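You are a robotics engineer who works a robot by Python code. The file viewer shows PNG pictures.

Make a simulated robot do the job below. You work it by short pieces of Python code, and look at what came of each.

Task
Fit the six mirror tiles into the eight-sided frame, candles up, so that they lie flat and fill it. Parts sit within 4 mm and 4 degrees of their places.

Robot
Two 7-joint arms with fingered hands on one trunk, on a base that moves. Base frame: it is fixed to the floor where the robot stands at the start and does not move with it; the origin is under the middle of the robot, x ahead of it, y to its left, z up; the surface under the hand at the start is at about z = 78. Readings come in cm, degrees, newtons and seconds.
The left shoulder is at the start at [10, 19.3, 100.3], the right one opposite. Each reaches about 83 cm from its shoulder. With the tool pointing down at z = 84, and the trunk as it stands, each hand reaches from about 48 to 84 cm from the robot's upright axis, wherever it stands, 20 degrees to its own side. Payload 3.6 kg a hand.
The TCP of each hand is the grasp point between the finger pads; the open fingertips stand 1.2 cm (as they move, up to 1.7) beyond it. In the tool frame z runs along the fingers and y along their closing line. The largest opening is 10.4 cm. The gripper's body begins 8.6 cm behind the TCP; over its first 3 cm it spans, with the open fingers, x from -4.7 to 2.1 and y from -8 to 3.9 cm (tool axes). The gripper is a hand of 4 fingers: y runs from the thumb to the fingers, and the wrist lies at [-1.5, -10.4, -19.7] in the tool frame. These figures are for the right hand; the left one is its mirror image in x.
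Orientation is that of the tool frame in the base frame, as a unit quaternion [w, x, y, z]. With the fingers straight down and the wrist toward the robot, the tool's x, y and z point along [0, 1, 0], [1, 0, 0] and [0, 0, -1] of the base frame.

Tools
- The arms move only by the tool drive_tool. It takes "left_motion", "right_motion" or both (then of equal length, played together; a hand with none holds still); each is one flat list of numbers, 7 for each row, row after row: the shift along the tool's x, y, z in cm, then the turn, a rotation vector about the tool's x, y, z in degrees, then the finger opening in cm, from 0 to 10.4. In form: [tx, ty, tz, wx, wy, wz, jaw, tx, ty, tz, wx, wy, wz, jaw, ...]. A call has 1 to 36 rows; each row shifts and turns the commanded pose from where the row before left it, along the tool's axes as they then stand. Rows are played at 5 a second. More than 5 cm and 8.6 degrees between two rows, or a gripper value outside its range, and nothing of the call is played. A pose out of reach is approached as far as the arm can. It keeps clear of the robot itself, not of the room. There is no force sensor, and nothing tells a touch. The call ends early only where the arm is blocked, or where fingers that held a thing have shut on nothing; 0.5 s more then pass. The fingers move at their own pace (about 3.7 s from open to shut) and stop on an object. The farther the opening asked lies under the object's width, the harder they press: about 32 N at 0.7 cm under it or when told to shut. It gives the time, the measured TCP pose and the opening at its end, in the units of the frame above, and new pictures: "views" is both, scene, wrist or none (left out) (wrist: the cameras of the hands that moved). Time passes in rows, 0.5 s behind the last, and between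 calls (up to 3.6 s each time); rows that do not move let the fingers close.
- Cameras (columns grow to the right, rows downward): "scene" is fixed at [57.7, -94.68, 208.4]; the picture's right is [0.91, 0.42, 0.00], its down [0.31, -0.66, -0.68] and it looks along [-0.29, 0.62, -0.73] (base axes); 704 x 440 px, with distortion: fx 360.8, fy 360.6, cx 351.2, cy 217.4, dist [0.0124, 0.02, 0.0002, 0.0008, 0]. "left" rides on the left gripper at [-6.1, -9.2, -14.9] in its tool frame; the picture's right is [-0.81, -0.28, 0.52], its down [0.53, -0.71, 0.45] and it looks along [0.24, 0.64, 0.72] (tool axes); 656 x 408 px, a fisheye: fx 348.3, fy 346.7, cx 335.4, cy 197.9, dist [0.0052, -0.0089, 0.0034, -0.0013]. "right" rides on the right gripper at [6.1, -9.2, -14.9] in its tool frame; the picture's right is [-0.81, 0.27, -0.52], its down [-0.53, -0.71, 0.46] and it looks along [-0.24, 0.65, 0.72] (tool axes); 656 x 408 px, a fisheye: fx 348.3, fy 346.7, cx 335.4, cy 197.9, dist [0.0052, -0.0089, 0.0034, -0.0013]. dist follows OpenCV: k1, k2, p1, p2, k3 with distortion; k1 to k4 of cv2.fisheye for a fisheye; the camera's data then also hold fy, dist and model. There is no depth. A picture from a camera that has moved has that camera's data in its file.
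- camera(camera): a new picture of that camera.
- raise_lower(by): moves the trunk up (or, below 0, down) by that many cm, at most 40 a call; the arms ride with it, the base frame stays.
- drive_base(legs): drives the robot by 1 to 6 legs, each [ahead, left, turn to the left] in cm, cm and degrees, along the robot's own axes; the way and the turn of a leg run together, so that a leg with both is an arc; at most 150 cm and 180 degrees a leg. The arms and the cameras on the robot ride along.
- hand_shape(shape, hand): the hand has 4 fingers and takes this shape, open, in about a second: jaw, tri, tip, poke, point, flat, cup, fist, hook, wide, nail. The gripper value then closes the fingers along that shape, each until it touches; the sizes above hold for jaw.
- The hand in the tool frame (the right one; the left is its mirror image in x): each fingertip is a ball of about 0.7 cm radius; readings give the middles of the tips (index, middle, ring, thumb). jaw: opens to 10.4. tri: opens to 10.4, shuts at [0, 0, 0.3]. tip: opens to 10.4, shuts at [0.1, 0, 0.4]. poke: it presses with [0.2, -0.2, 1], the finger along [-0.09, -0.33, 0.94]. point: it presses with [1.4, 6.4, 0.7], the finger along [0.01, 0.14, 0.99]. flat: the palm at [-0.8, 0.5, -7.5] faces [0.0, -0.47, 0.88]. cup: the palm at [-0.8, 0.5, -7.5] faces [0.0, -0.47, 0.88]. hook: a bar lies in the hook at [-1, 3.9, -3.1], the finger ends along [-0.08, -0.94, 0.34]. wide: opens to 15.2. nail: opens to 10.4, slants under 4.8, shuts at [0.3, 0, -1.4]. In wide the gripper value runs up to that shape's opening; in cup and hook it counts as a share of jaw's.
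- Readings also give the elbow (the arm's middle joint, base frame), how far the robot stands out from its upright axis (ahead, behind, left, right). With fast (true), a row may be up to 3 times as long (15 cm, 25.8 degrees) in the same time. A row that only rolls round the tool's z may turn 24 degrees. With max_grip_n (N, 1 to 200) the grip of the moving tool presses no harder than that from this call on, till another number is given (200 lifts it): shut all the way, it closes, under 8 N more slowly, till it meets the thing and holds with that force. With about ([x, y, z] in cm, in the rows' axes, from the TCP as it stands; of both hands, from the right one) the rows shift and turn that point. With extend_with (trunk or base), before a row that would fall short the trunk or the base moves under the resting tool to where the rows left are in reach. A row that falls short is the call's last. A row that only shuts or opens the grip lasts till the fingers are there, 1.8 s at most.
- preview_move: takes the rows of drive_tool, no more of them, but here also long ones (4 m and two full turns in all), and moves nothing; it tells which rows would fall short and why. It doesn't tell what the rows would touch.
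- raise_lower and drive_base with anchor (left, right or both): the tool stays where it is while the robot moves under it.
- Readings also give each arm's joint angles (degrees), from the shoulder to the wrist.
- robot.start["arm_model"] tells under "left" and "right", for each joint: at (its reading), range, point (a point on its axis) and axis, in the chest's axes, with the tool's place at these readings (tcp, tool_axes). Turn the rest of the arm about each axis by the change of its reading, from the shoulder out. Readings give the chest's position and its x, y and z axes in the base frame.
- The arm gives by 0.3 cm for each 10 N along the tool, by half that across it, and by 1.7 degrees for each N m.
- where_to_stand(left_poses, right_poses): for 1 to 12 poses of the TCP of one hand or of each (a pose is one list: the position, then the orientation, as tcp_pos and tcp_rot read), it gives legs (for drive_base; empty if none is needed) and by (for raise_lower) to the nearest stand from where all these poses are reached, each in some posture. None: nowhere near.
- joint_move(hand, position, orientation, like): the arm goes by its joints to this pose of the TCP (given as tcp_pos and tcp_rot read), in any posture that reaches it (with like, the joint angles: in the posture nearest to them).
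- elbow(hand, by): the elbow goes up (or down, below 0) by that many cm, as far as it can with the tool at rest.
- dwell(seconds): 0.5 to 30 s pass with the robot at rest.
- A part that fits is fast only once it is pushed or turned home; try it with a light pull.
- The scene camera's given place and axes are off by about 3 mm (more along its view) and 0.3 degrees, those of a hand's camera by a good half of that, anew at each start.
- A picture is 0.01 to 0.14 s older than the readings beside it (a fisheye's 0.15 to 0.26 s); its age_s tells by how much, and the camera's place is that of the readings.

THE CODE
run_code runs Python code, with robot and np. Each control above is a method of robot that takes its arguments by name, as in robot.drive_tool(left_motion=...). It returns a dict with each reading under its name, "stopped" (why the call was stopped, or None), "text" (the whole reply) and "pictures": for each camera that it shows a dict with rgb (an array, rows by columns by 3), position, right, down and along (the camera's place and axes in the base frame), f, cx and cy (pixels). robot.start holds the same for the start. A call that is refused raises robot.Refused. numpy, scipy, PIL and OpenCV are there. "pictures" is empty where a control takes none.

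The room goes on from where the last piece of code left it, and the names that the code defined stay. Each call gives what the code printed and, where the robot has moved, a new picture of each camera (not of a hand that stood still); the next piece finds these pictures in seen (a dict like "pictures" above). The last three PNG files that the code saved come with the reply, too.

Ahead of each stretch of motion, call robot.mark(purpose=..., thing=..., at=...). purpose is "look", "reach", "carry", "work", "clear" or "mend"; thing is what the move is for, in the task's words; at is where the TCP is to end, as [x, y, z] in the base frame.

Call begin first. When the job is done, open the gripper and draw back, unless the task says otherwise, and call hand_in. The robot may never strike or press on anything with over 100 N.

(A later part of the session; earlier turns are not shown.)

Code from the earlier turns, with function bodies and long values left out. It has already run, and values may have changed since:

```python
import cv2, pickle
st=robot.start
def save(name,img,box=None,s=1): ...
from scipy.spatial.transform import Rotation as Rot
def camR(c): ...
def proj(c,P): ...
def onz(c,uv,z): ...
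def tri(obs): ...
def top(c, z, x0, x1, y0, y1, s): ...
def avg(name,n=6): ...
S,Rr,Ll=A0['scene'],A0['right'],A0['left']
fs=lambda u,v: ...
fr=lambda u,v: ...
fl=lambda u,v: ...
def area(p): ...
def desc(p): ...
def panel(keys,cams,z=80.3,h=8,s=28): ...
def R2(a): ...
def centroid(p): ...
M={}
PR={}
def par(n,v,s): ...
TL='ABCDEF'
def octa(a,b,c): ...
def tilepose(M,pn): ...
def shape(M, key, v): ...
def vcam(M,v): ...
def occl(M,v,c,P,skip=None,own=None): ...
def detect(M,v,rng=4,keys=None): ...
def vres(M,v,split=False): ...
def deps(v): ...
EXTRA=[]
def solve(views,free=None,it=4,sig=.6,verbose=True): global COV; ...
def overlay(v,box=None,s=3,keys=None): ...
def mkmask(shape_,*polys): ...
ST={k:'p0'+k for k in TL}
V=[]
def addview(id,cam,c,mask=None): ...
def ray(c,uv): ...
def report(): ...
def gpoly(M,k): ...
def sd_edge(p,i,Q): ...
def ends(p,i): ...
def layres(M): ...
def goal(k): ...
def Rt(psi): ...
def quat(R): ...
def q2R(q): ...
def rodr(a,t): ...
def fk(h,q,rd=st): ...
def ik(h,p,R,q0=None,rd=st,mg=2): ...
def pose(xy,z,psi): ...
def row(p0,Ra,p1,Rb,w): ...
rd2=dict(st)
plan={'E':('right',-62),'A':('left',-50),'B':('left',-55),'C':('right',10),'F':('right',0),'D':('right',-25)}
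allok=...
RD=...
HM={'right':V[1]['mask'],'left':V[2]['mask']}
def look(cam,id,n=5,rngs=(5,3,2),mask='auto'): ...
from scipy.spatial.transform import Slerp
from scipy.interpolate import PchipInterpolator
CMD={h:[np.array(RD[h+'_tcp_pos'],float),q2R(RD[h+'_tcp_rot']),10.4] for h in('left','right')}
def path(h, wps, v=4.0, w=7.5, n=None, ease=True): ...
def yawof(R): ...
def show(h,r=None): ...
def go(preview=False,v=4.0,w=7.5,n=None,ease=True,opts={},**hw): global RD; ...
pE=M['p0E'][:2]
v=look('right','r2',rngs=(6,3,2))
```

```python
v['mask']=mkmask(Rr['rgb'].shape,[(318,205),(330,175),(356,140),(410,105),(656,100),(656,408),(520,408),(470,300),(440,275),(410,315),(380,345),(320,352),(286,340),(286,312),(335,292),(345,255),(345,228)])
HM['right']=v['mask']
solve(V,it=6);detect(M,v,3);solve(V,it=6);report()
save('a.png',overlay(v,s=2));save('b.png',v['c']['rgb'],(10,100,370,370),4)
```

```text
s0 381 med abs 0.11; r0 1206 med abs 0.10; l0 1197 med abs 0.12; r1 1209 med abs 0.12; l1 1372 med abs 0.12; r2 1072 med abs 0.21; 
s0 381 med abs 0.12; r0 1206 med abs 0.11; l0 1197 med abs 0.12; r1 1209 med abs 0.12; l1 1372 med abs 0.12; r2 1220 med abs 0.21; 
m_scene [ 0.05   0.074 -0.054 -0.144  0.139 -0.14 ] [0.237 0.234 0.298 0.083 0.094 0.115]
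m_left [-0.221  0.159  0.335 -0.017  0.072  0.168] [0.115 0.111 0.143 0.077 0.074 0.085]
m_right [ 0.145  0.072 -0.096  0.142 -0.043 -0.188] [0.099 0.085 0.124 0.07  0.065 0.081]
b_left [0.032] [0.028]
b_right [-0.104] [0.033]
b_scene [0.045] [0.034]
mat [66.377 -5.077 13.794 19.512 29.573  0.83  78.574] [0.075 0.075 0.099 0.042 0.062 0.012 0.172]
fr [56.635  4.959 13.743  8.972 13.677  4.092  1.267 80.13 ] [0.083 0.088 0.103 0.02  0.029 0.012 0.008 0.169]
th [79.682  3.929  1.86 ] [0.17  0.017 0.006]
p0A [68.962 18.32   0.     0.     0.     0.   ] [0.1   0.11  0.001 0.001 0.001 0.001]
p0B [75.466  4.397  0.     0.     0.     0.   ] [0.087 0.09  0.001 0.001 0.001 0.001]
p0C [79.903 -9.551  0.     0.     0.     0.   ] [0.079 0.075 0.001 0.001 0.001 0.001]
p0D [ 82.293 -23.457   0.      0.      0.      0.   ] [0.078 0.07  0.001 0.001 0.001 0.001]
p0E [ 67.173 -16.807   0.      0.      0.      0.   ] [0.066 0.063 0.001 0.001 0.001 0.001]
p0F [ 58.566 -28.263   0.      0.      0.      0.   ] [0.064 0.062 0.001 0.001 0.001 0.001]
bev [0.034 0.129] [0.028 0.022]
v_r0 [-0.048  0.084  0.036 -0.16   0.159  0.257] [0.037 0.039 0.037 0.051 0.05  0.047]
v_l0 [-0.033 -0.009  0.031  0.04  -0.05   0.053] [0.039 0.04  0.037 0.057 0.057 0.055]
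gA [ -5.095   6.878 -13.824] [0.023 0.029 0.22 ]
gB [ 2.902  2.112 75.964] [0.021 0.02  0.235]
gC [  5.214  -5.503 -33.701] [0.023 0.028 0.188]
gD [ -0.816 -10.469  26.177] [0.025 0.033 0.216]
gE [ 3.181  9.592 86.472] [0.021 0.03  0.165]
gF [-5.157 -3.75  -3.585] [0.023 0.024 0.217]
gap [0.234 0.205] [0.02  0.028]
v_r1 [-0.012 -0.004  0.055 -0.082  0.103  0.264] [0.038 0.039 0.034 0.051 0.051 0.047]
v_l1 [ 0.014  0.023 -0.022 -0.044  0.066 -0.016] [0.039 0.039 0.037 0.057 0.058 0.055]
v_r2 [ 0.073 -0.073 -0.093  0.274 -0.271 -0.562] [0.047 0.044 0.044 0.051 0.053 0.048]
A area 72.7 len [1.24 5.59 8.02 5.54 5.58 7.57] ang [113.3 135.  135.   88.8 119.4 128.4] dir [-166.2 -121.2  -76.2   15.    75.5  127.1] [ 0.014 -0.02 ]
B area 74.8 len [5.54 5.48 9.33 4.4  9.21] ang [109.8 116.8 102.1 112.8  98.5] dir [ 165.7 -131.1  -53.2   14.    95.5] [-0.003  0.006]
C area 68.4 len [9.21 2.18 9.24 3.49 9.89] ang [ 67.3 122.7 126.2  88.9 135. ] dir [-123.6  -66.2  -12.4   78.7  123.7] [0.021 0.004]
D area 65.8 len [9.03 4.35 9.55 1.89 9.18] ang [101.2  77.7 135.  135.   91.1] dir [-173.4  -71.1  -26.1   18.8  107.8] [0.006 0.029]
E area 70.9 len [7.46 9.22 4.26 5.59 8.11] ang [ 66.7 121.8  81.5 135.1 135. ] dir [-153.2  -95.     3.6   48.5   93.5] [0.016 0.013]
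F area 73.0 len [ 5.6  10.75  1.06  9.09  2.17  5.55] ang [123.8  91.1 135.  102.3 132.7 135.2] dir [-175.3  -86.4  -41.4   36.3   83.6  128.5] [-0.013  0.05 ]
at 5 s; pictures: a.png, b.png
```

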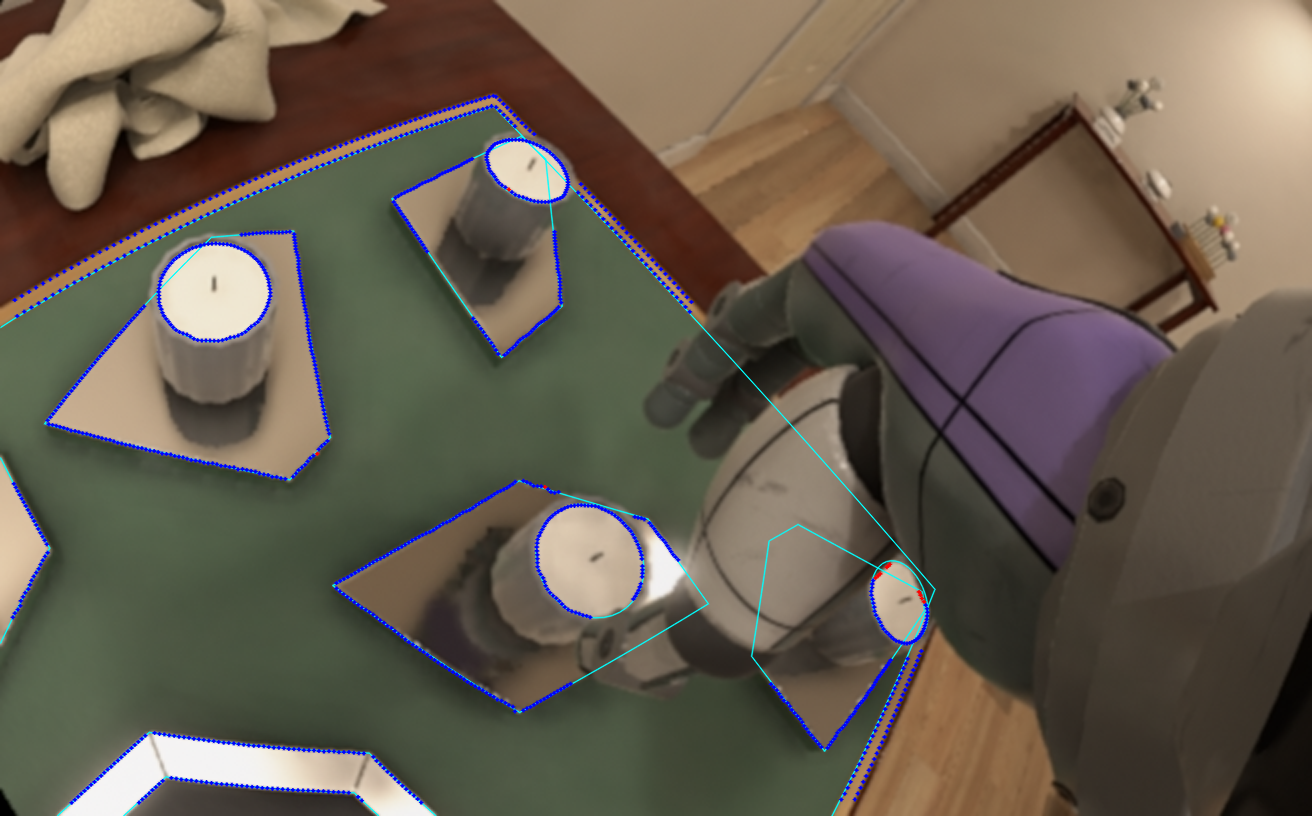

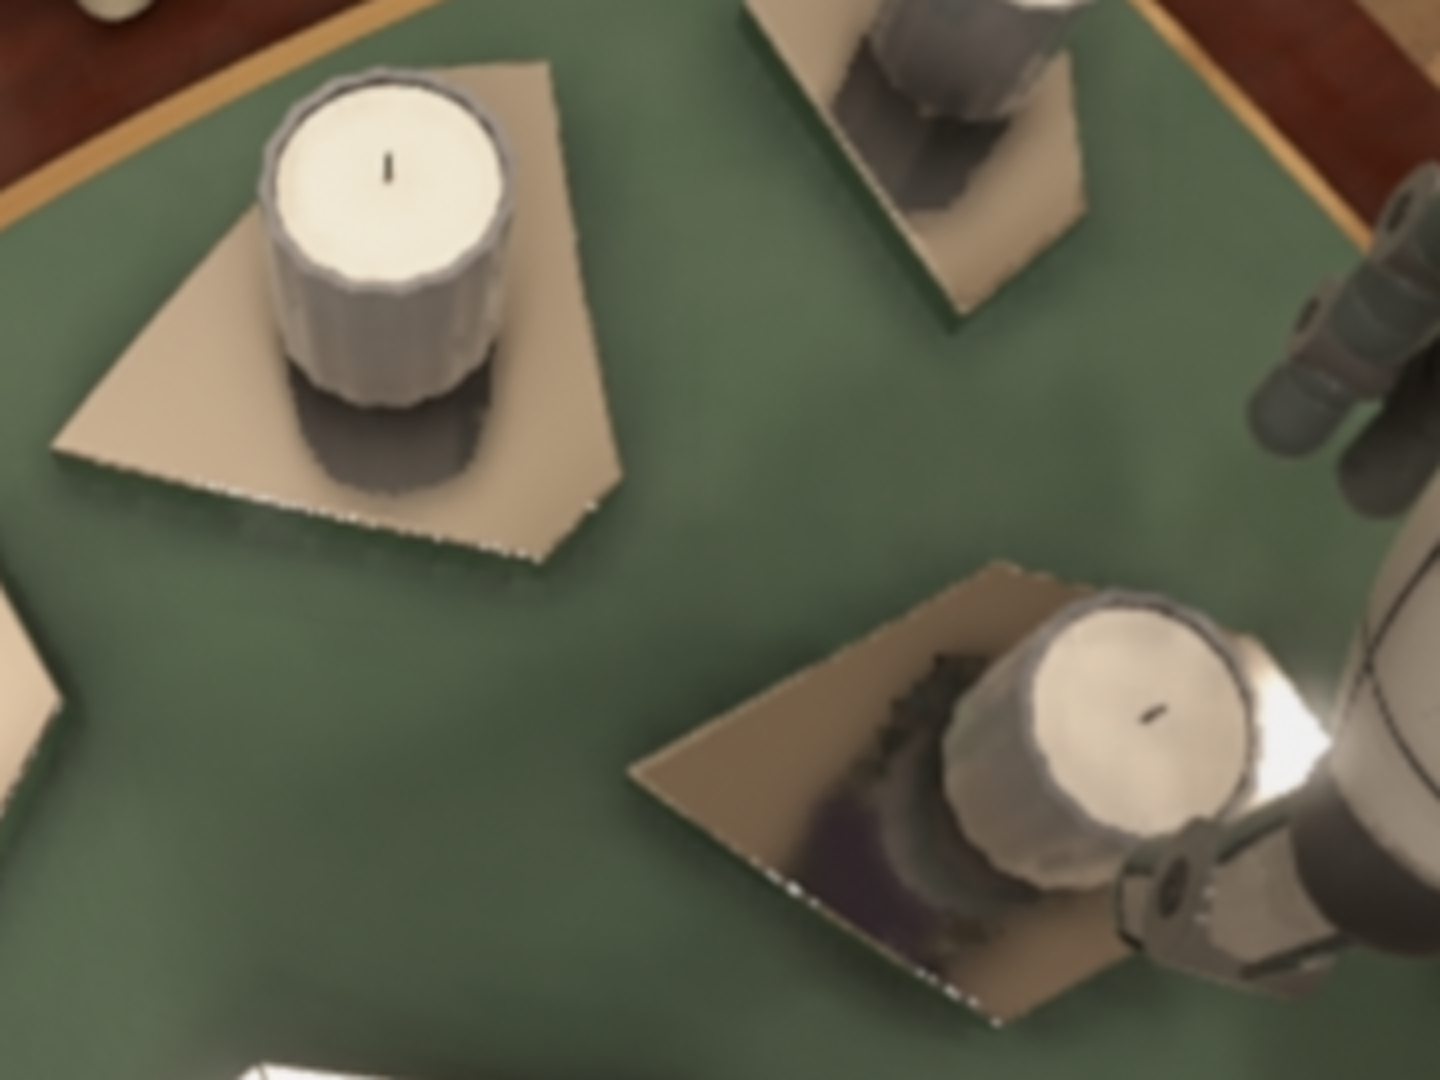

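```python
VS=[.15]*3+[.35]*3
for n in M:
    if n.startswith('v_'): PR[n]=(np.zeros(6),np.array(VS))
def addview(id,cam,c,mask=None):
    v=dict(id=id,cam=cam,c=c,st=dict(ST),mask=mask,rd=RD)
    if cam!='scene':
        par('v_'+id,np.zeros(6),VS)
    V.append(v);return v
par('bev',[*M['bev'],0.],.1)
def vres(M,v,split=False):
    c=vcam(M,v);Rc=np.array([c['right'],c['down'],c['along']]);out={}
    for key,o in v['obs'].items():
        R,t,p=shape(M,key,v);d=o['d']@Rc@R;C=(c['position']-t)@R
        q=(C+d*(-C[2]/d[:,2])[:,None])[:,:2]
        if key[0]=='w': r=np.linalg.norm(q,axis=1)-p+M['bev'][2]*np.clip(o['face'],0,None)/abs(d[:,2])
        else:
            e=np.roll(p,-1,0)-p;n=np.c_[e[:,1],-e[:,0]];n/=np.linalg.norm(n,axis=1,keepdims=True)
            r=((q-p[o['i']])*n[o['i']]).sum(1)
            if key[0] in 'tf': r=r-o['sg']*M['bev'][int(key[0]=='f')]*np.clip(o['face'],0,None)
        out[key]=r*o['sc']-o['sg']*M['b_'+v['cam']][0]
    if split: return out
    return np.concatenate(list(out.values())) if out else np.zeros(0)
v['rd']=RD
solve(V,it=6)
for x in V: detect(M,x,2)
solve(V,it=6);report()
def truetool(v):
    h=v['cam'];c1=vcam(M,v);c0=vcam(M,dict(v,id='none'));D=camR(c1).T@camR(c0)
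    return c1['position']+D@(np.array(v['rd'][h+'_tcp_pos'])-c0['position']),D@q2R(v['rd'][h+'_tcp_rot'])
def rv(R): return np.degrees(Rot.from_matrix(R).as_rotvec())
p,R=truetool(v);print(p,rv(R@Rt(-58).T))
im=np.clip(v['c']['rgb'],0,255).astype(np.uint8);box=(260,150,420,370);s=5
im=cv2.resize(np.ascontiguousarray(im[box[1]:box[3],box[0]:box[2]]),None,fx=s,fy=s,interpolation=cv2.INTER_CUBIC);c=vcam(M,v)
for t in RD['right_fingertips']:
    P=p+R@t;uv=(proj(c,P)-box[:2]+.5)*s;cv2.circle(im,(int(uv[0]),int(uv[1])),int(.7/np.linalg.norm(P-c['position'])*348*s),(0,255,255),1)
save('a.png',im)
```

```text
s0 381 med abs 0.12; r0 1206 med abs 0.10; l0 1197 med abs 0.11; r1 1209 med abs 0.12; l1 1372 med abs 0.12; r2 1220 med abs 0.20; 
s0 385 med abs 0.12; r0 1194 med abs 0.10; l0 1202 med abs 0.11; r1 1199 med abs 0.12; l1 1372 med abs 0.12; r2 1213 med abs 0.20; 
m_scene [ 0.17   0.075  0.682 -0.144  0.172 -0.133] [0.249 0.238 0.418 0.086 0.104 0.143]
m_left [-0.057 -0.014  0.295  0.001  0.023  0.065] [0.137 0.135 0.184 0.142 0.142 0.144]
m_right [ 0.171  0.037 -0.104  0.067 -0.015 -0.073] [0.125 0.117 0.164 0.134 0.133 0.137]
b_left [0.049] [0.029]
b_right [-0.084] [0.033]
b_scene [0.051] [0.034]
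mat [66.307 -5.156 13.767 19.373 29.356  0.817 78.907] [0.136 0.121 0.138 0.063 0.095 0.012 0.219]
fr [56.629  4.808 13.71   8.907 13.578  4.064  1.254 80.467] [0.136 0.128 0.141 0.029 0.044 0.015 0.009 0.215]
th [80.012  3.878  1.855] [0.216 0.021 0.008]
p0A [68.879 18.066  0.     0.     0.     0.   ] [0.158 0.156 0.001 0.001 0.001 0.001]
p0B [75.331  4.242  0.     0.     0.     0.   ] [0.152 0.137 0.001 0.001 0.001 0.001]
p0C [79.733 -9.604  0.     0.     0.     0.   ] [0.153 0.129 0.001 0.001 0.001 0.001]
p0D [ 82.099 -23.413   0.      0.      0.      0.   ] [0.159 0.135 0.001 0.001 0.001 0.001]
p0E [ 67.083 -16.81    0.      0.      0.      0.   ] [0.133 0.119 0.001 0.001 0.001 0.001]
p0F [ 58.533 -28.171   0.      0.      0.      0.   ] [0.129 0.126 0.001 0.001 0.001 0.001]
bev [0.04  0.128 0.046] [0.028 0.022 0.017]
v_r0 [-0.078  0.094  0.078 -0.049  0.183  0.193] [0.092 0.094 0.093 0.141 0.138 0.144]
v_l0 [-0.05  -0.047  0.081  0.041 -0.004  0.175] [0.102 0.103 0.103 0.152 0.15  0.156]
gA [ -5.052   6.818 -13.78 ] [0.027 0.034 0.242]
gB [ 2.881  2.093 75.998] [0.022 0.021 0.256]
gC [  5.169  -5.461 -33.685] [0.026 0.031 0.213]
gD [ -0.809 -10.384  26.224] [0.026 0.042 0.239]
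gE [ 3.158  9.512 86.502] [0.023 0.038 0.191]
gF [-5.115 -3.716 -3.593] [0.026 0.026 0.239]
gap [0.242 0.199] [0.02  0.028]
v_r1 [-0.047  0.017  0.06   0.014  0.106  0.19 ] [0.094 0.093 0.09  0.142 0.139 0.144]
v_l1 [ 0.005  0.036 -0.007 -0.039  0.099  0.102] [0.101 0.099 0.103 0.152 0.151 0.156]
v_r2 [ 0.258 -0.082 -0.164  0.32  -0.354 -0.693] [0.12  0.105 0.104 0.139 0.14  0.144]
A area 71.6 len [1.22 5.55 7.97 5.5  5.53 7.52] ang [113.3 135.  135.   88.8 119.5 128.4] dir [-166.2 -121.2  -76.2   15.    75.5  127.1] [ 0.015 -0.019]
B area 73.5 len [5.49 5.43 9.25 4.37 9.13] ang [109.8 116.8 102.1 112.8  98.4] dir [ 165.7 -131.1  -53.2   13.9   95.5] [-0.002  0.01 ]
C area 67.4 len [9.14 2.16 9.17 3.46 9.81] ang [ 67.3 122.7 126.1  88.9 135. ] dir [-123.6  -66.3  -12.4   78.7  123.7] [0.018 0.007]
D area 64.8 len [8.95 4.31 9.47 1.88 9.11] ang [101.2  77.8 135.  135.   91. ] dir [-173.4  -71.2  -26.2   18.8  107.7] [0.007 0.03 ]
E area 69.9 len [7.41 9.14 4.22 5.55 8.05] ang [ 66.7 121.7  81.5 135.1 135. ] dir [-153.2  -95.     3.5   48.4   93.5] [0.017 0.019]
F area 71.8 len [ 5.55 10.66  1.05  9.01  2.16  5.5 ] ang [123.7  91.2 135.  102.2 132.8 135.2] dir [-175.2  -86.4  -41.4   36.4   83.6  128.5] [-0.011  0.046]
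[ 66.959 -16.851  87.755] [-0.036  0.363  0.877]
at 5 s; pictures: a.png
```

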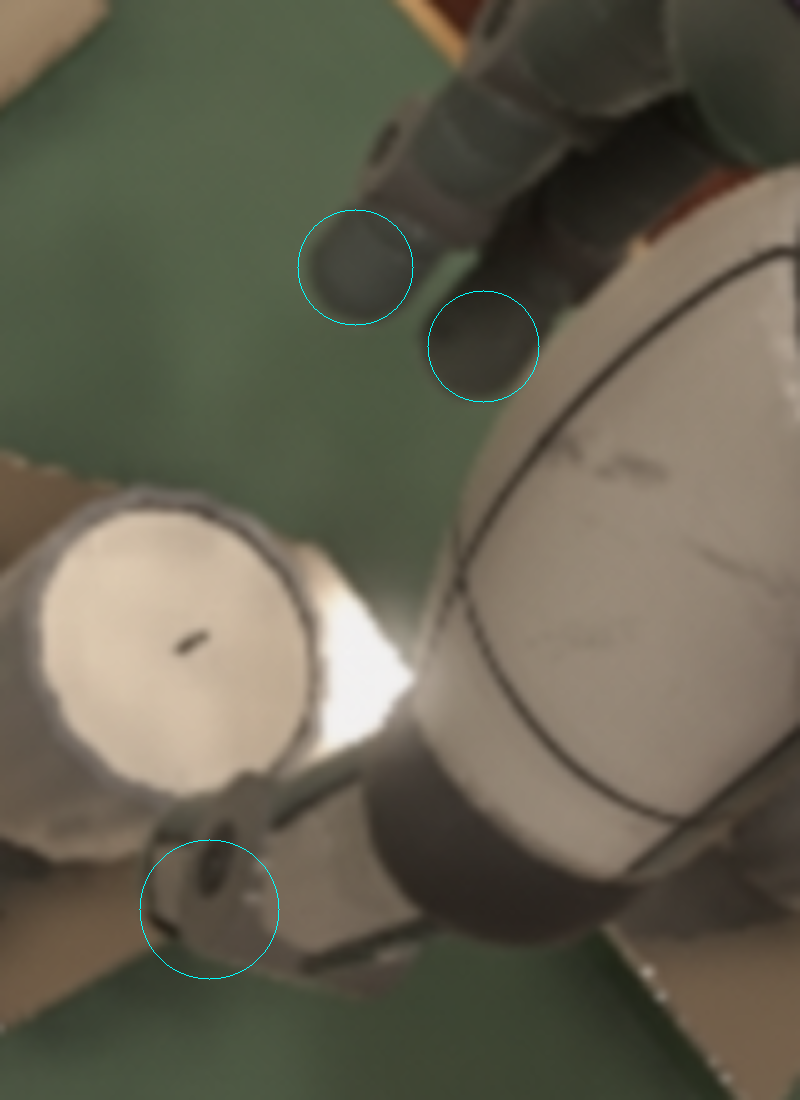

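```python
for h in ('left','right','scene'): par('k_'+h,np.zeros(5),[.6,.15,2,2,.5])  # f %, aspect %, cx, cy, k1 %
_vcam=vcam
def vcam(M,v):
    c=_vcam(M,v);k=M['k_'+v['cam']]
    c['f']=c['f']*(1+k[0]/100);c['fy']=c['fy']*(1+(k[0]+k[1])/100);c['cx']=c['cx']+k[2];c['cy']=c['cy']+k[3]
    d=np.array(c['dist'],float);d[0]+=k[4]/100;c['dist']=d
    return c
_deps=deps
def deps(v): return _deps(v)|{'k_'+v['cam']}
_vres=vres
def vres(M,v,split=False):
    kk=tuple(M['k_'+v['cam']]);c0=None
    for o in v['obs'].values():
        if o.get('kk')!=kk:
            c0=c0 or dict(vcam(M,v),right=[1,0,0],down=[0,1,0],along=[0,0,1]);o['d']=ray(c0,o['uv']);o['kk']=kk
    return _vres(M,v,split)
solve(V,it=8);report()
p,R=truetool(v);print(p,rv(R@Rt(-58).T))
def tipsimg(v,box=(260,150,420,370),s=5):
    im=np.clip(v['c']['rgb'],0,255).astype(np.uint8);p,R=truetool(v)
    im=cv2.resize(np.ascontiguousarray(im[box[1]:box[3],box[0]:box[2]]),None,fx=s,fy=s,interpolation=cv2.INTER_CUBIC);c=vcam(M,v)
    for t in v['rd'][v['cam']+'_fingertips']:
        P=p+R@t;uv=(proj(c,P)-box[:2]+.5)*s;cv2.circle(im,(int(uv[0]),int(uv[1])),int(.7/np.linalg.norm(P-c['position'])*348*s),(0,255,255),1)
    return im
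save('a.png',tipsimg(v))
```

```text
s0 385 med abs 0.12; r0 1194 med abs 0.10; l0 1202 med abs 0.11; r1 1199 med abs 0.12; l1 1372 med abs 0.12; r2 1213 med abs 0.20; 
m_scene [ 0.084  0.036  0.348 -0.062  0.061 -0.117] [0.262 0.26  0.506 0.198 0.195 0.148]
m_left [-0.035 -0.043  0.359 -0.004 -0.002  0.071] [0.143 0.138 0.197 0.148 0.148 0.145]
m_right [ 0.165  0.048 -0.066  0.083 -0.031 -0.05 ] [0.127 0.119 0.176 0.138 0.14  0.138]
b_left [0.05] [0.029]
b_right [-0.079] [0.034]
b_scene [0.052] [0.034]
mat [66.302 -5.185 13.739 19.282 29.235  0.812 78.993] [0.142 0.127 0.145 0.078 0.117 0.012 0.23 ]
fr [56.672  4.747 13.691  8.87  13.528  4.047  1.247 80.535] [0.142 0.136 0.147 0.036 0.054 0.018 0.009 0.224]
th [80.098  3.858  1.847] [0.226 0.023 0.009]
p0A [68.866 17.942  0.     0.     0.     0.   ] [0.165 0.171 0.001 0.001 0.001 0.001]
p0B [75.286  4.168  0.     0.     0.     0.   ] [0.16  0.146 0.001 0.001 0.001 0.001]
p0C [79.661 -9.619  0.     0.     0.     0.   ] [0.162 0.136 0.001 0.001 0.001 0.001]
p0D [ 82.008 -23.38    0.      0.      0.      0.   ] [0.169 0.146 0.001 0.001 0.001 0.001]
p0E [ 67.065 -16.79    0.      0.      0.      0.   ] [0.137 0.126 0.001 0.001 0.001 0.001]
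p0F [ 58.556 -28.1     0.      0.      0.      0.   ] [0.133 0.137 0.001 0.001 0.001 0.001]
bev [0.038 0.128 0.047] [0.028 0.022 0.017]
v_r0 [-0.084  0.089  0.117 -0.021  0.147  0.225] [0.094 0.095 0.097 0.152 0.152 0.147]
v_l0 [-0.042 -0.065  0.098  0.037 -0.058  0.183] [0.104 0.104 0.104 0.174 0.176 0.162]
gA [ -5.035   6.799 -13.746] [0.029 0.038 0.25 ]
gB [ 2.873  2.089 76.054] [0.023 0.022 0.261]
gC [  5.151  -5.441 -33.62 ] [0.029 0.034 0.218]
gD [ -0.809 -10.356  26.273] [0.026 0.049 0.247]
gE [ 3.147  9.482 86.537] [0.024 0.046 0.197]
gF [-5.102 -3.704 -3.581] [0.029 0.027 0.244]
gap [0.238 0.21 ] [0.021 0.03 ]
v_r1 [-0.07   0.006  0.069  0.013  0.073  0.218] [0.097 0.094 0.091 0.151 0.151 0.147]
v_l1 [ 0.015  0.032 -0.009 -0.052  0.048  0.116] [0.102 0.099 0.103 0.172 0.173 0.161]
v_r2 [ 0.282 -0.058 -0.202  0.361 -0.35  -0.655] [0.124 0.108 0.109 0.146 0.157 0.147]
k_left [ 0.124 -0.051 -1.085  0.405  0.054] [0.261 0.083 1.09  0.935 0.12 ]
k_right [ 0.054  0.15  -0.213 -0.13  -0.007] [0.144 0.07  0.814 0.669 0.084]
k_scene [ 0.474  0.016 -1.36  -0.802  0.097] [0.411 0.134 1.208 1.231 0.427]
A area 70.9 len [1.21 5.53 7.94 5.48 5.5  7.5 ] ang [113.3 135.  135.   88.8 119.5 128.4] dir [-166.3 -121.3  -76.3   15.    75.4  127. ] [ 0.014 -0.021]
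B area 72.9 len [5.47 5.4  9.21 4.34 9.09] ang [109.8 116.8 102.  112.9  98.4] dir [ 165.6 -131.2  -53.3   13.9   95.5] [-0.003  0.01 ]
C area 66.8 len [9.1  2.15 9.13 3.44 9.78] ang [ 67.3 122.7 126.1  89.  135. ] dir [-123.6  -66.4  -12.4   78.6  123.7] [0.02  0.005]
D area 64.2 len [8.91 4.29 9.43 1.87 9.08] ang [101.2  77.8 135.  135.   91. ] dir [-173.5  -71.2  -26.2   18.7  107.7] [0.009 0.033]
E area 69.2 len [7.37 9.1  4.2  5.53 8.01] ang [ 66.7 121.8  81.5 135.1 135. ] dir [-153.2  -95.     3.5   48.4   93.5] [0.02 0.02]
F area 71.1 len [ 5.53 10.62  1.04  8.98  2.15  5.48] ang [123.6  91.2 135.  102.2 132.8 135.2] dir [-175.2  -86.4  -41.4   36.4   83.6  128.4] [-0.008  0.047]
[ 66.932 -16.838  87.788] [-0.057  0.311  0.869]
at 5 s; pictures: a.png
```

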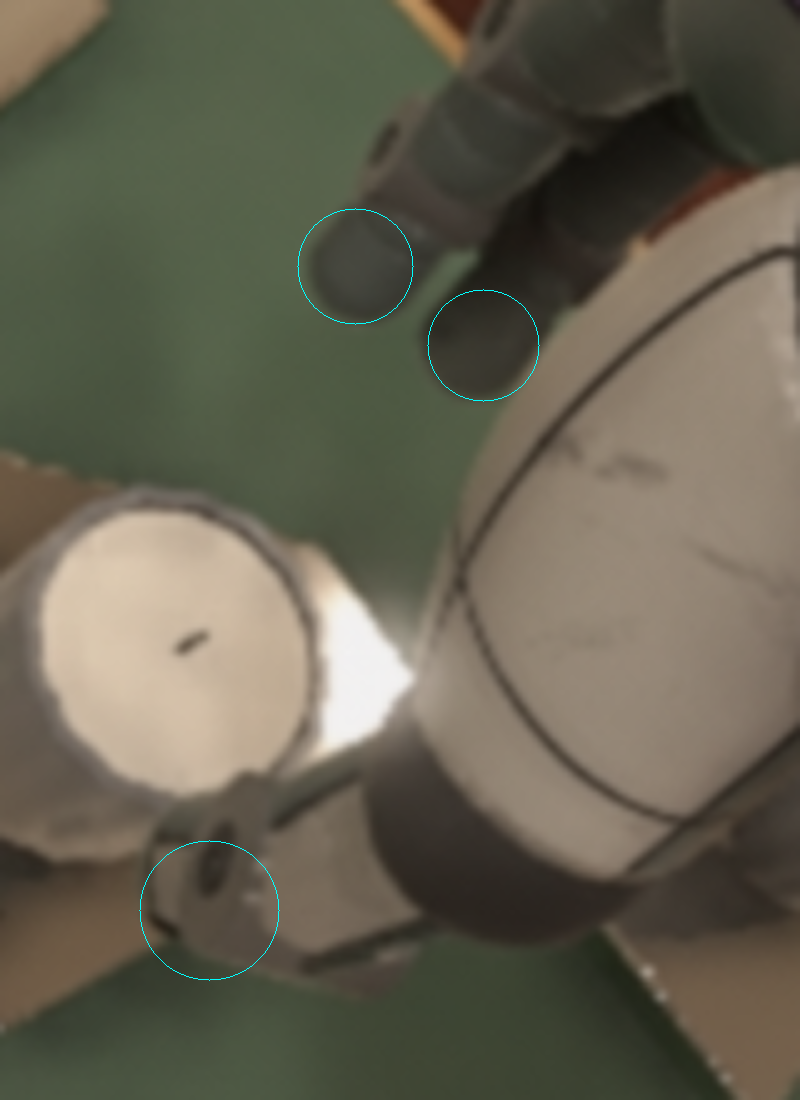

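```python
for h in ('left','right','scene'): PR['k_'+h]=(np.zeros(5),np.array([.2,.1,.7,.7,.1]))
def aim(v,p_des,R_des):
    # command that brings the tool, as seen in view v, to the wanted pose
    h=v['cam'];p,R=truetool(v)
    return CMD[h][0]+(np.array(p_des)-p),R_des@R.T@CMD[h][1]
pc,Rc=aim(v,[*M['p0E'][:2],M['th'][0]+2.3],Rt(-57.2))
go(right=[(pc,Rc,6.0)],v=2.0)
def grip(h,w,n=1,**o):
    global RD
    RD=robot.drive_tool(**{h+'_motion':[0,0,0,0,0,0,w]*n},**o);CMD[h][2]=w;show(h)
v3=look('right','r3');p,R=truetool(v3);print(p,M['p0E'][:2],rv(R@Rt(-57.2).T),M['v_r3'])
if np.linalg.norm(p[:2]-M['p0E'][:2])<.2:
    grip('right',0,2,max_grip_n=15)
save('a.png',overlay(v3,s=2))
```

```text
right t 5.7 pos [ 67.18 -16.77  81.93] err [ 0.056 -0.078 -0.18 ] yaw -57.73 roterr [0.255 0.043 0.338] w 6.08 
   q [141.2, 26.0, -105.8, 93.8, -109.4, 100.0, -56.7] elbow [45.79, -33.42, 106.59] chest [15.37, -3.13, 101.53] 
   tips [[0.76, 3.78, 0.49], [-0.84, 3.7, 0.39], [-2.51, -0.72, -5.52], [0.01, -3.78, 0.3]] stopped: None
[ 67.38  -16.826  82.418] [ 67.065 -16.79 ] [-0.045 -0.389 -0.595] [ 0.089 -0.327 -0.305  0.245  0.291  0.078]
at 6 s; pictures: scene, right, a.png
```

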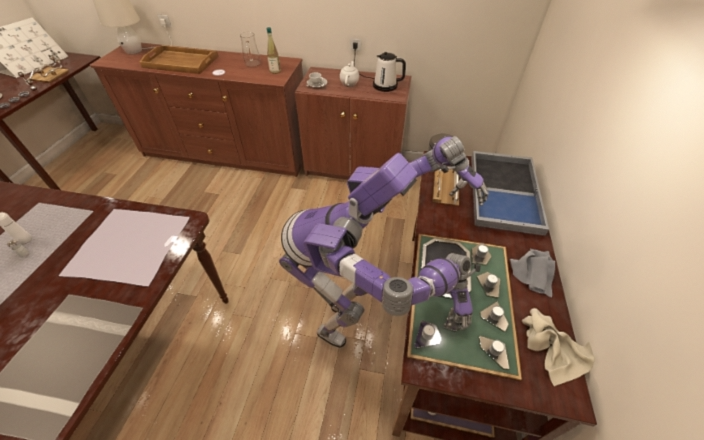

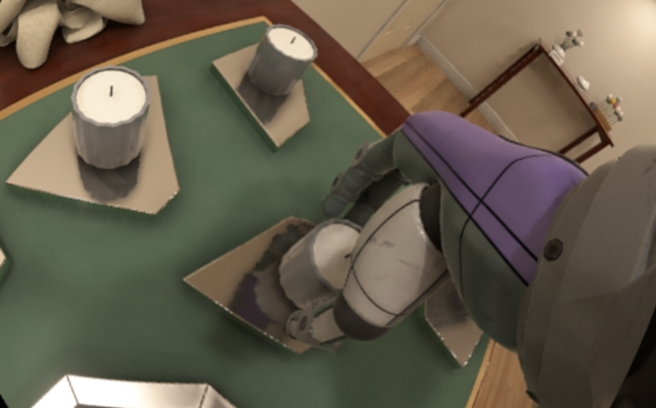

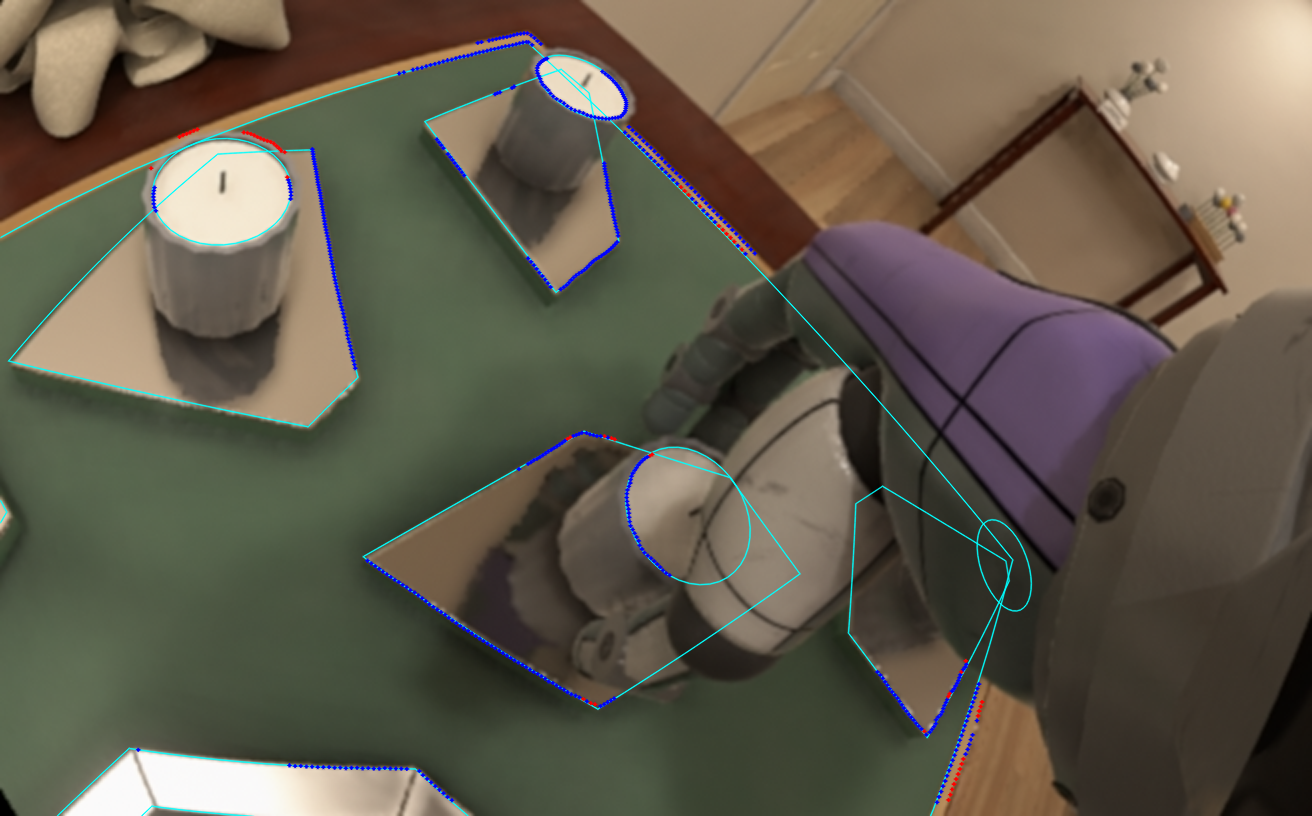

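```python
import inspect
def solve(views,free=None,it=4,sig=.6,verbose=True,rs=.5,extra=True):
    global COV
    EX=EXTRA if extra else []
    free=free or [n for n in M if any(n in deps(v) for v in views) or any(n in e[0] for e in EX)]
    idx={};n=0
    for f in free: idx[f]=np.arange(n,n+len(M[f]));n+=len(M[f])
    for _ in range(it):
        Hh=np.zeros((n,n));g=np.zeros(n)
        for f in free: Hh[idx[f],idx[f]]+=1/PR[f][1]**2;g[idx[f]]+=(M[f]-PR[f][0])/PR[f][1]**2
        terms=[(deps(v),(lambda M,v=v:vres(M,v)),True) for v in views]+[(e[0],e[1],False) for e in EX]
        for dp,fn,rob in terms:
            if not any(f in dp for f in free): continue
            r=fn(M)
            if not len(r): continue
            cols=[];ii=[]
            for f in free:
                if f not in dp: continue
                for j in range(len(M[f])):
                    if PR[f][1][j]<=1e-3: continue
                    M[f][j]+=1e-4;cols.append((fn(M)-r)/1e-4);M[f][j]-=1e-4;ii.append(idx[f][j])
            if not cols: continue
            J=np.array(cols).T;w=1/(1+(r/rs)**2)/sig**2 if rob else np.ones(len(r))
            Hh[np.ix_(ii,ii)]+=J.T@(J*w[:,None]);g[ii]+=J.T@(w*r)
        dx=-np.linalg.solve(Hh,g)
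        for f in free: M[f]+=dx[idx[f]]
    sd=np.sqrt(np.diag(np.linalg.inv(Hh)));COV={f:sd[idx[f]] for f in free}
    if verbose:
        for v in views: r=vres(M,v);print(v['id'],len(r),'%.2f'%np.median(abs(r)),end='; ')
        print()
def fit(v,free,rngs=(10,6,3,2),keys=None):
    for rng in rngs:
        detect(M,v,rng,keys);solve([v],free=free,verbose=False,rs=max(.5,rng/4),it=5)
def look(cam,id,n=5,held=None,mask='auto'):
    prev=[x for x in V if x['cam']==cam][-1]
    v=addview(id,cam,avg(cam,n),HM.get(cam) if isinstance(mask,str) else mask)
    if cam!='scene':
        M['v_'+id]=M['v_'+prev['id']].copy()*.7
        fit(v,['v_'+id],keys=['mat_in','mat_out','fr_in','fr_out']+[a+k for a in 'tw' for k in TL if k!=held])
    return v
fit(v3,['v_r3']);solve(V)
p,R=truetool(v3);print(p,M['p0E'][:2],rv(R@Rt(-57.2).T),M['v_r3'],M['v_r2'],M['th'])
save('a.png',overlay(v3,s=2))
print(v3['c']['position'],seen['right']['position'],v3['c']['along'],seen['right']['along'])
```

```text
s0 385 0.13; r0 1194 0.11; l0 1202 0.12; r1 1199 0.11; l1 1372 0.13; r2 1213 0.14; r3 1063 0.19; 
[ 67.338 -16.801  82.304] [ 67.029 -16.765] [ 0.246 -0.372 -0.64 ] [ 0.11  -0.294 -0.232  0.054  0.075  0.141] [ 0.233  0.054 -0.08   0.357 -0.368 -0.699] [79.945  3.872  1.851]
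[67.28 -5.67 97.03] [67.28 -5.67 97.03] [ 0.14  -0.673 -0.727] [ 0.14  -0.673 -0.727]
at 6 s; pictures: a.png
```

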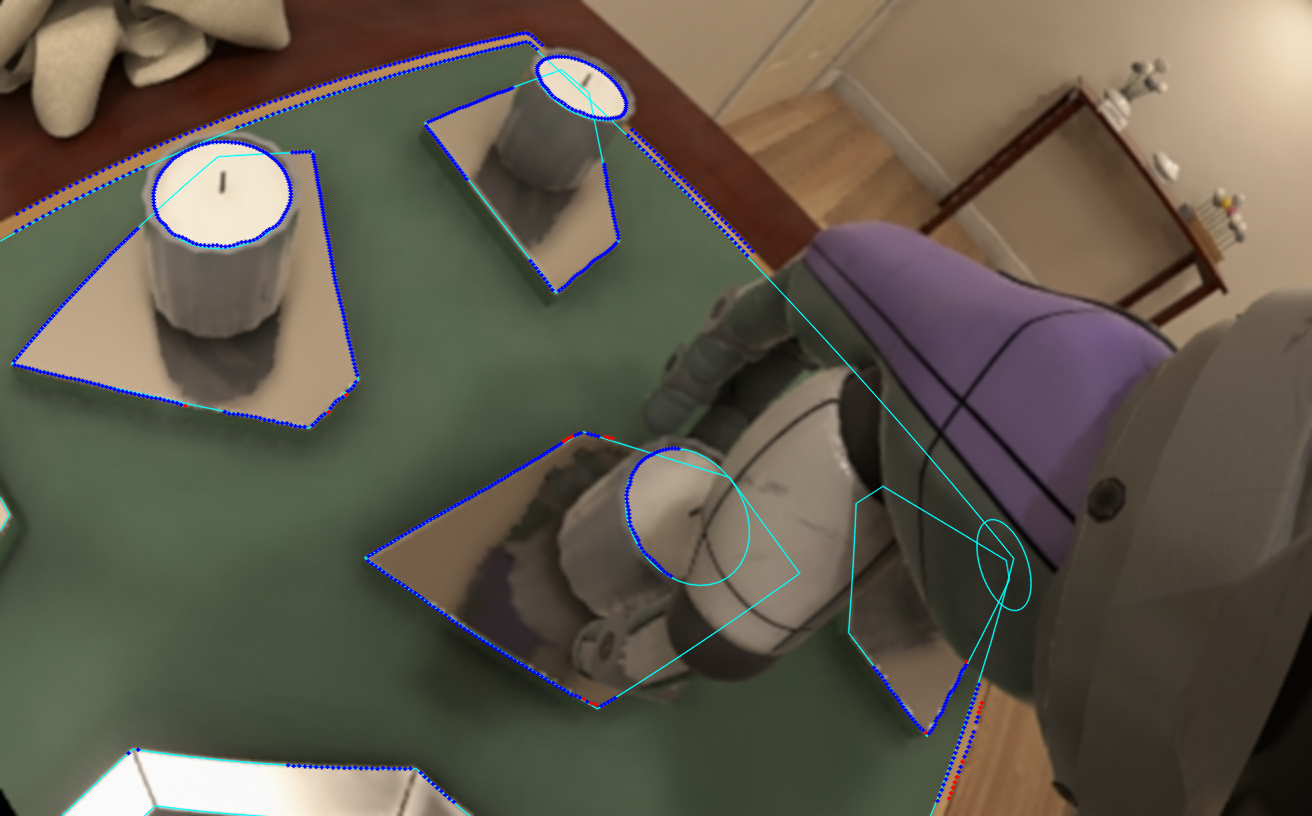

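```python
va=addview('tmp','right',seen['right'],HM['right']);M['v_tmp']=M['v_r3'].copy();fit(va,['v_tmp'],(4,2));V.pop();print(truetool(va)[0],M['v_tmp'])
for i in range(3):
    r=robot.camera(camera='right');c=r['pictures']['right']
    va=addview('tmp','right',c,HM['right']);M['v_tmp']=M['v_r3'].copy();fit(va,['v_tmp'],(4,2));V.pop();print(c['age_s'],c['position'],truetool(va)[0],M['v_tmp'],list(r.keys()))
del M['v_tmp']
```

```text
[ 67.338 -16.801  82.304] [ 0.11  -0.294 -0.232  0.052  0.074  0.14 ]
0.251 [67.28 -5.67 97.03] [ 67.338 -16.8    82.304] [ 0.11  -0.295 -0.233  0.05   0.074  0.14 ] ['stopped', 'text', 'taken', 'pictures']
0.251 [67.28 -5.67 97.03] [ 67.338 -16.801  82.303] [ 0.11  -0.294 -0.232  0.052  0.074  0.141] ['stopped', 'text', 'taken', 'pictures']
0.251 [67.28 -5.67 97.03] [ 67.338 -16.801  82.304] [ 0.11  -0.294 -0.232  0.052  0.075  0.14 ] ['stopped', 'text', 'taken', 'pictures']
at 6 s; pictures: none, as the robot has not moved
```

```python
def avg(name,n=5):
    for i in range(4): robot.camera(camera=name)
    L=[robot.camera(camera=name)['pictures'][name] for i in range(n)]
    c=dict(L[-1]); c['rgb']=np.mean([l['rgb'].astype(np.float32) for l in L],0)
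    return c
def rowsgo(h,rows,end,**o):
    global RD
    RD=robot.drive_tool(**{h+'_motion':[float(x) for x in np.ravel(rows)]},**o);CMD[h]=end;show(h)
    if RD['stopped'] or 'short' in RD['text']: print(RD['text'])
pc,_=aim(v3,[*M['p0E'][:2],M['th'][0]+2.3],Rt(-57.2));Rc=CMD['right'][1]
rowsgo('right',[row(CMD['right'][0],Rc,pc,Rc,5.6),[0]*7,[0]*7],[pc,Rc,0],max_grip_n=15)
def tileview(v,k,init=None,rngs=(8,5,3,2),sig=[1,1,10,1,3,3]):
    n='p'+v['id']+k;par(n,M[v['st'][k]] if init is None else init,sig);v['st'][k]=n
    fit(v,[n],rngs,keys=['t'+k,'w'+k]);detect(M,v,2);solve([v],free=[n,'v_'+v['id']],verbose=False)
    p,R=truetool(v);Rk,tk=tilepose(M,n);v['rel']=(R.T@Rk,R.T@(tk-p))
    print('tile',k,M[n],'sd',COV[n],'\n  tool',p,'tool-cmd',p-CMD[v['cam']][0],rv(R@CMD[v['cam']][1].T),'in hand',v['rel'][1],'up',np.degrees(v['rel'][0][:2,2]),'yaw',M[n][2]-yawof(R))
    return M[n]
v4=look('right','r4',held='E');tileview(v4,'E');save('a.png',overlay(v4,s=2))
```

```text
right t 7.8 pos [ 66.84 -16.78  82.02] err [ 0.025 -0.124 -0.03 ] yaw -57.73 roterr [0.255 0.043 0.338] w 3.45 
   q [141.3, 26.2, -105.8, 94.6, -109.4, 100.2, -56.2] elbow [45.72, -33.75, 106.47] chest [15.37, -3.13, 101.53] 
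   tips [[0.92, 2.4, 0.42], [-0.9, 2.43, 0.45], [-2.51, -0.64, -6.26], [0.0, -2.58, 0.33]] stopped: None
tile E [ 67.041 -16.713   0.767   0.032   0.041  -0.17 ] sd [0.011 0.012 0.114 0.036 0.21  0.158] 
  tool [ 66.91  -16.687  81.818] tool-cmd [ 0.095 -0.032 -0.233] [ 0.196 -0.142  0.151] in hand [0.081 0.09  1.842] up [ 0.353 -0.032] yaw 58.685532607761736
at 8 s; pictures: scene, right, a.png
```

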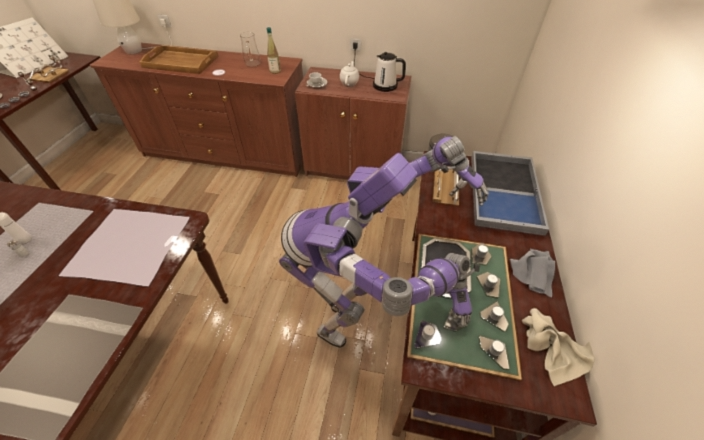

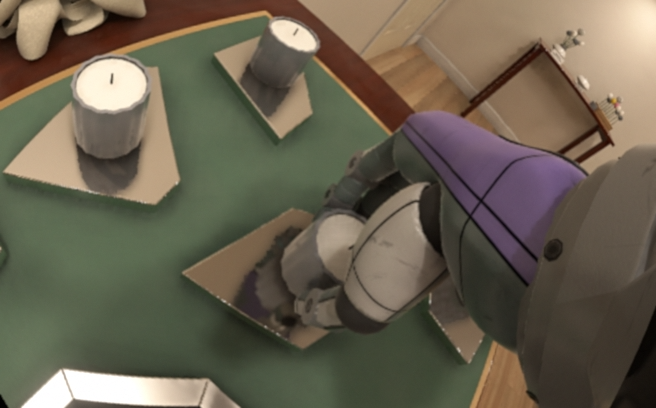

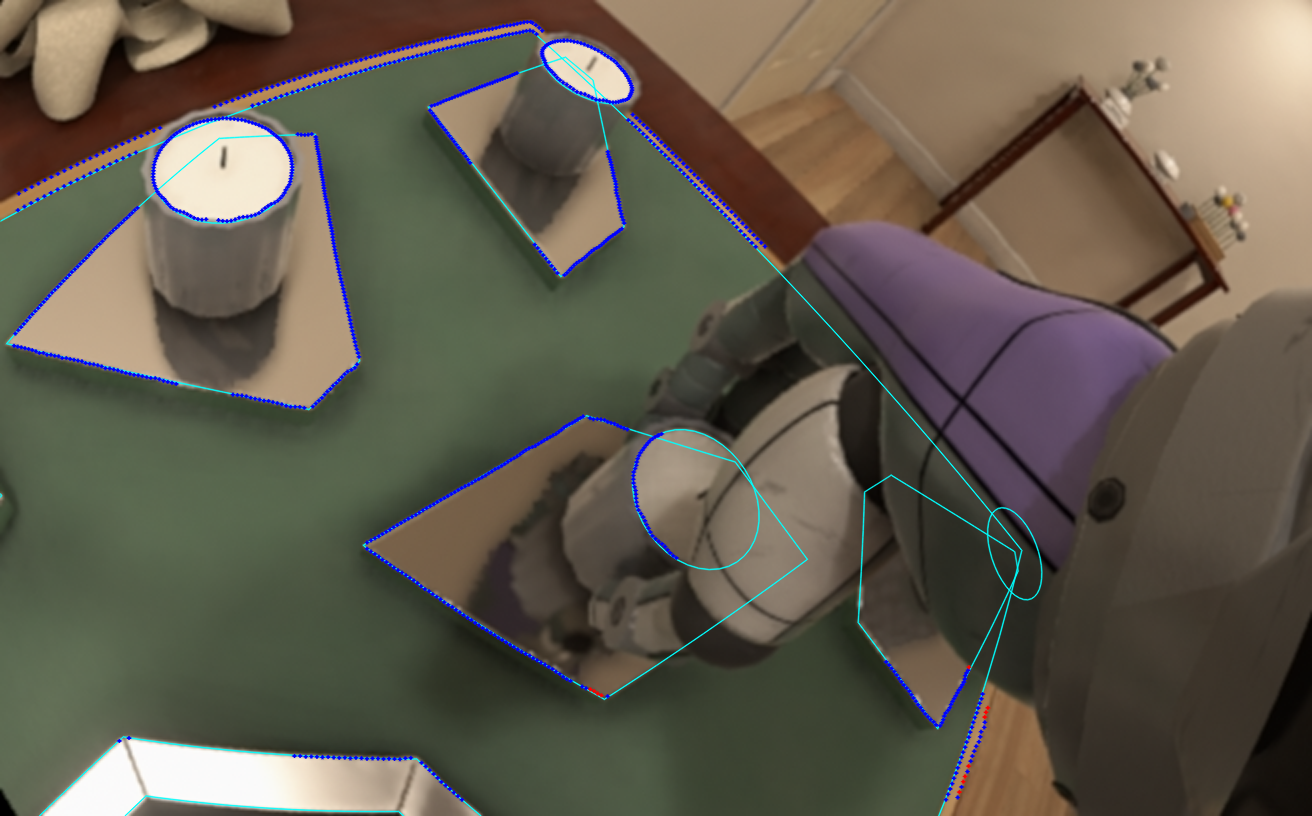

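```python
VS=[.08]*3+[.2]*3
for n in M:
    if n.startswith('v_'): PR[n]=(np.zeros(6),np.array(VS if n not in('v_r2','v_r3') else [.5]*3+[1]*3))
solve(V);print(M['th'],M['fr'],M['gap'],M['m_right'],M['v_r4'])
def tile_aim(v,k,xy,yaw,dz,level=1.0):
    # command that brings the held tile, as seen in v, to the wanted pose
    h=v['cam'];n=v['st'][k];Rk,tk=tilepose(M,n);p,R=truetool(v)
    Rd=Rot.from_rotvec(np.radians([M[n][4],M[n][5],0])*(1-level)).as_matrix()@Rot.from_euler('z',yaw,degrees=True).as_matrix();D=Rd@Rk.T
    return aim(v,np.array([xy[0],xy[1],M['th'][0]+dz])+D@(p-tk),D@R)
def go(preview=False,v=4.0,w=7.5,n=None,ease=True,opts={},tail=2,**hw):
    global RD
    N=max(len(path(h,x,v,w,n,ease)[0]) for h,x in hw.items());pl={h:path(h,x,v,w,N,ease) for h,x in hw.items()}
    a={h+'_motion':[float(x) for x in pl[h][0].ravel()]+[0,0,0,0,0,0,float(pl[h][1][2])]*tail for h in pl}
    t=robot.preview_move(**a)['text']
    if preview or 'every row' not in t: print(N,t);assert preview,'not played';return t
    RD=robot.drive_tool(**a,**opts)
    for h in pl: CMD[h]=pl[h][1];show(h)
    if RD['stopped'] or 'short' in RD['text']: print(RD['text'])
    return RD
g=goal('E');pc,Rc=tile_aim(v4,'E',g[:2],g[2],2.1,level=0)
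p0,Ra,_=CMD['right']
def Rz(a): return Rot.from_euler('z',a,degrees=True).as_matrix()
def mixR(Ra,Rb,u): return Slerp([0,1],Rot.from_matrix([Ra,Rb]))(u).as_matrix()
robot.mark(purpose='carry',thing='mirror tile',at=[float(pc[0]),float(pc[1]),float(pc[2]-1.6)])
go(right=[(p0+[0,0,3],Ra,0),(p0+(pc-p0)*.5+[-1,0,3.8],mixR(Ra,Rc,.55),0),(p0+(pc-p0)*.96+[0,0,1.8],mixR(Ra,Rc,.98),0),(pc,Rc,0)])
def pose6(Rk,tk):
    z=Rk[:,2];ax=np.cross([0,0,1],z);s=np.linalg.norm(ax);r=ax/max(s,1e-12)*np.arcsin(s);Q=Rot.from_rotvec(r).as_matrix().T@Rk
    return [tk[0],tk[1],np.degrees(np.arctan2(Q[1,0],Q[0,0])),tk[2]-M['th'][0],*np.degrees(r[:2])]
def lookheld(cam,id,k,prev):
    st_=ST.pop(k);keys=['mat_in','mat_out','fr_in','fr_out']+[a+j for a in 'tw' for j in ST]
    v=addview(id,cam,avg(cam,5),HM[cam]);ST[k]=st_
    M['v_'+id]=M['v_'+prev['id']]*.5;fit(v,['v_'+id],keys=keys)
    p,R=truetool(prev);Rk,tk=tilepose(M,prev['st'][k]);rel=(R.T@Rk,R.T@(tk-p))
    p,R=truetool(v);tileview(v,k,pose6(R@rel[0],p+R@rel[1]));print('  v',M['v_'+id])
    return v
v5=lookheld('right','r5','E',v4);print(goal('E'));save('a.png',overlay(v5,s=2))
```

```text
s0 385 0.13; r0 1194 0.12; l0 1202 0.13; r1 1199 0.12; l1 1372 0.13; r2 1213 0.13; r3 1063 0.16; r4 1047 0.17; 
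[80.261  3.854  1.842] [56.458  4.741 13.803  8.88  13.541  4.054  1.234 80.688] [0.26  0.237] [ 0.139  0.104 -0.201  0.094  0.02   0.058] [ 0.037 -0.014 -0.052  0.092  0.01   0.09 ]
right t 11.8 pos [57.36 14.75 84.36] err [ 0.077 -0.025  0.235] yaw 41.23 roterr [ 0.126 -0.122 -0.074] w 3.39 
   q [139.4, 5.0, -95.5, 96.5, -110.3, 61.7, -121.2] elbow [47.57, -22.12, 106.15] chest [15.4, -2.96, 101.47] 
   tips [[0.92, 2.4, 0.42], [-0.9, 2.43, 0.45], [-2.48, -0.47, -6.54], [0.0, -2.58, 0.33]] stopped: None
tile E [57.414 14.567 97.975  2.623 -1.064 -3.295] sd [0.013 0.013 0.125 0.039 0.164 0.214] 
  tool [57.558 14.545 84.274] tool-cmd [ 0.275 -0.229  0.149] [-0.109 -0.421 -0.409] in hand [ 0.118 -0.105  1.39 ] up [ 2.625 -1.363] yaw 57.082281987028985
  v [ 0.044  0.111  0.152 -0.219  0.457  0.017]
[ 57.256  14.687 100.131]
at 12 s; pictures: scene, right, a.png
```

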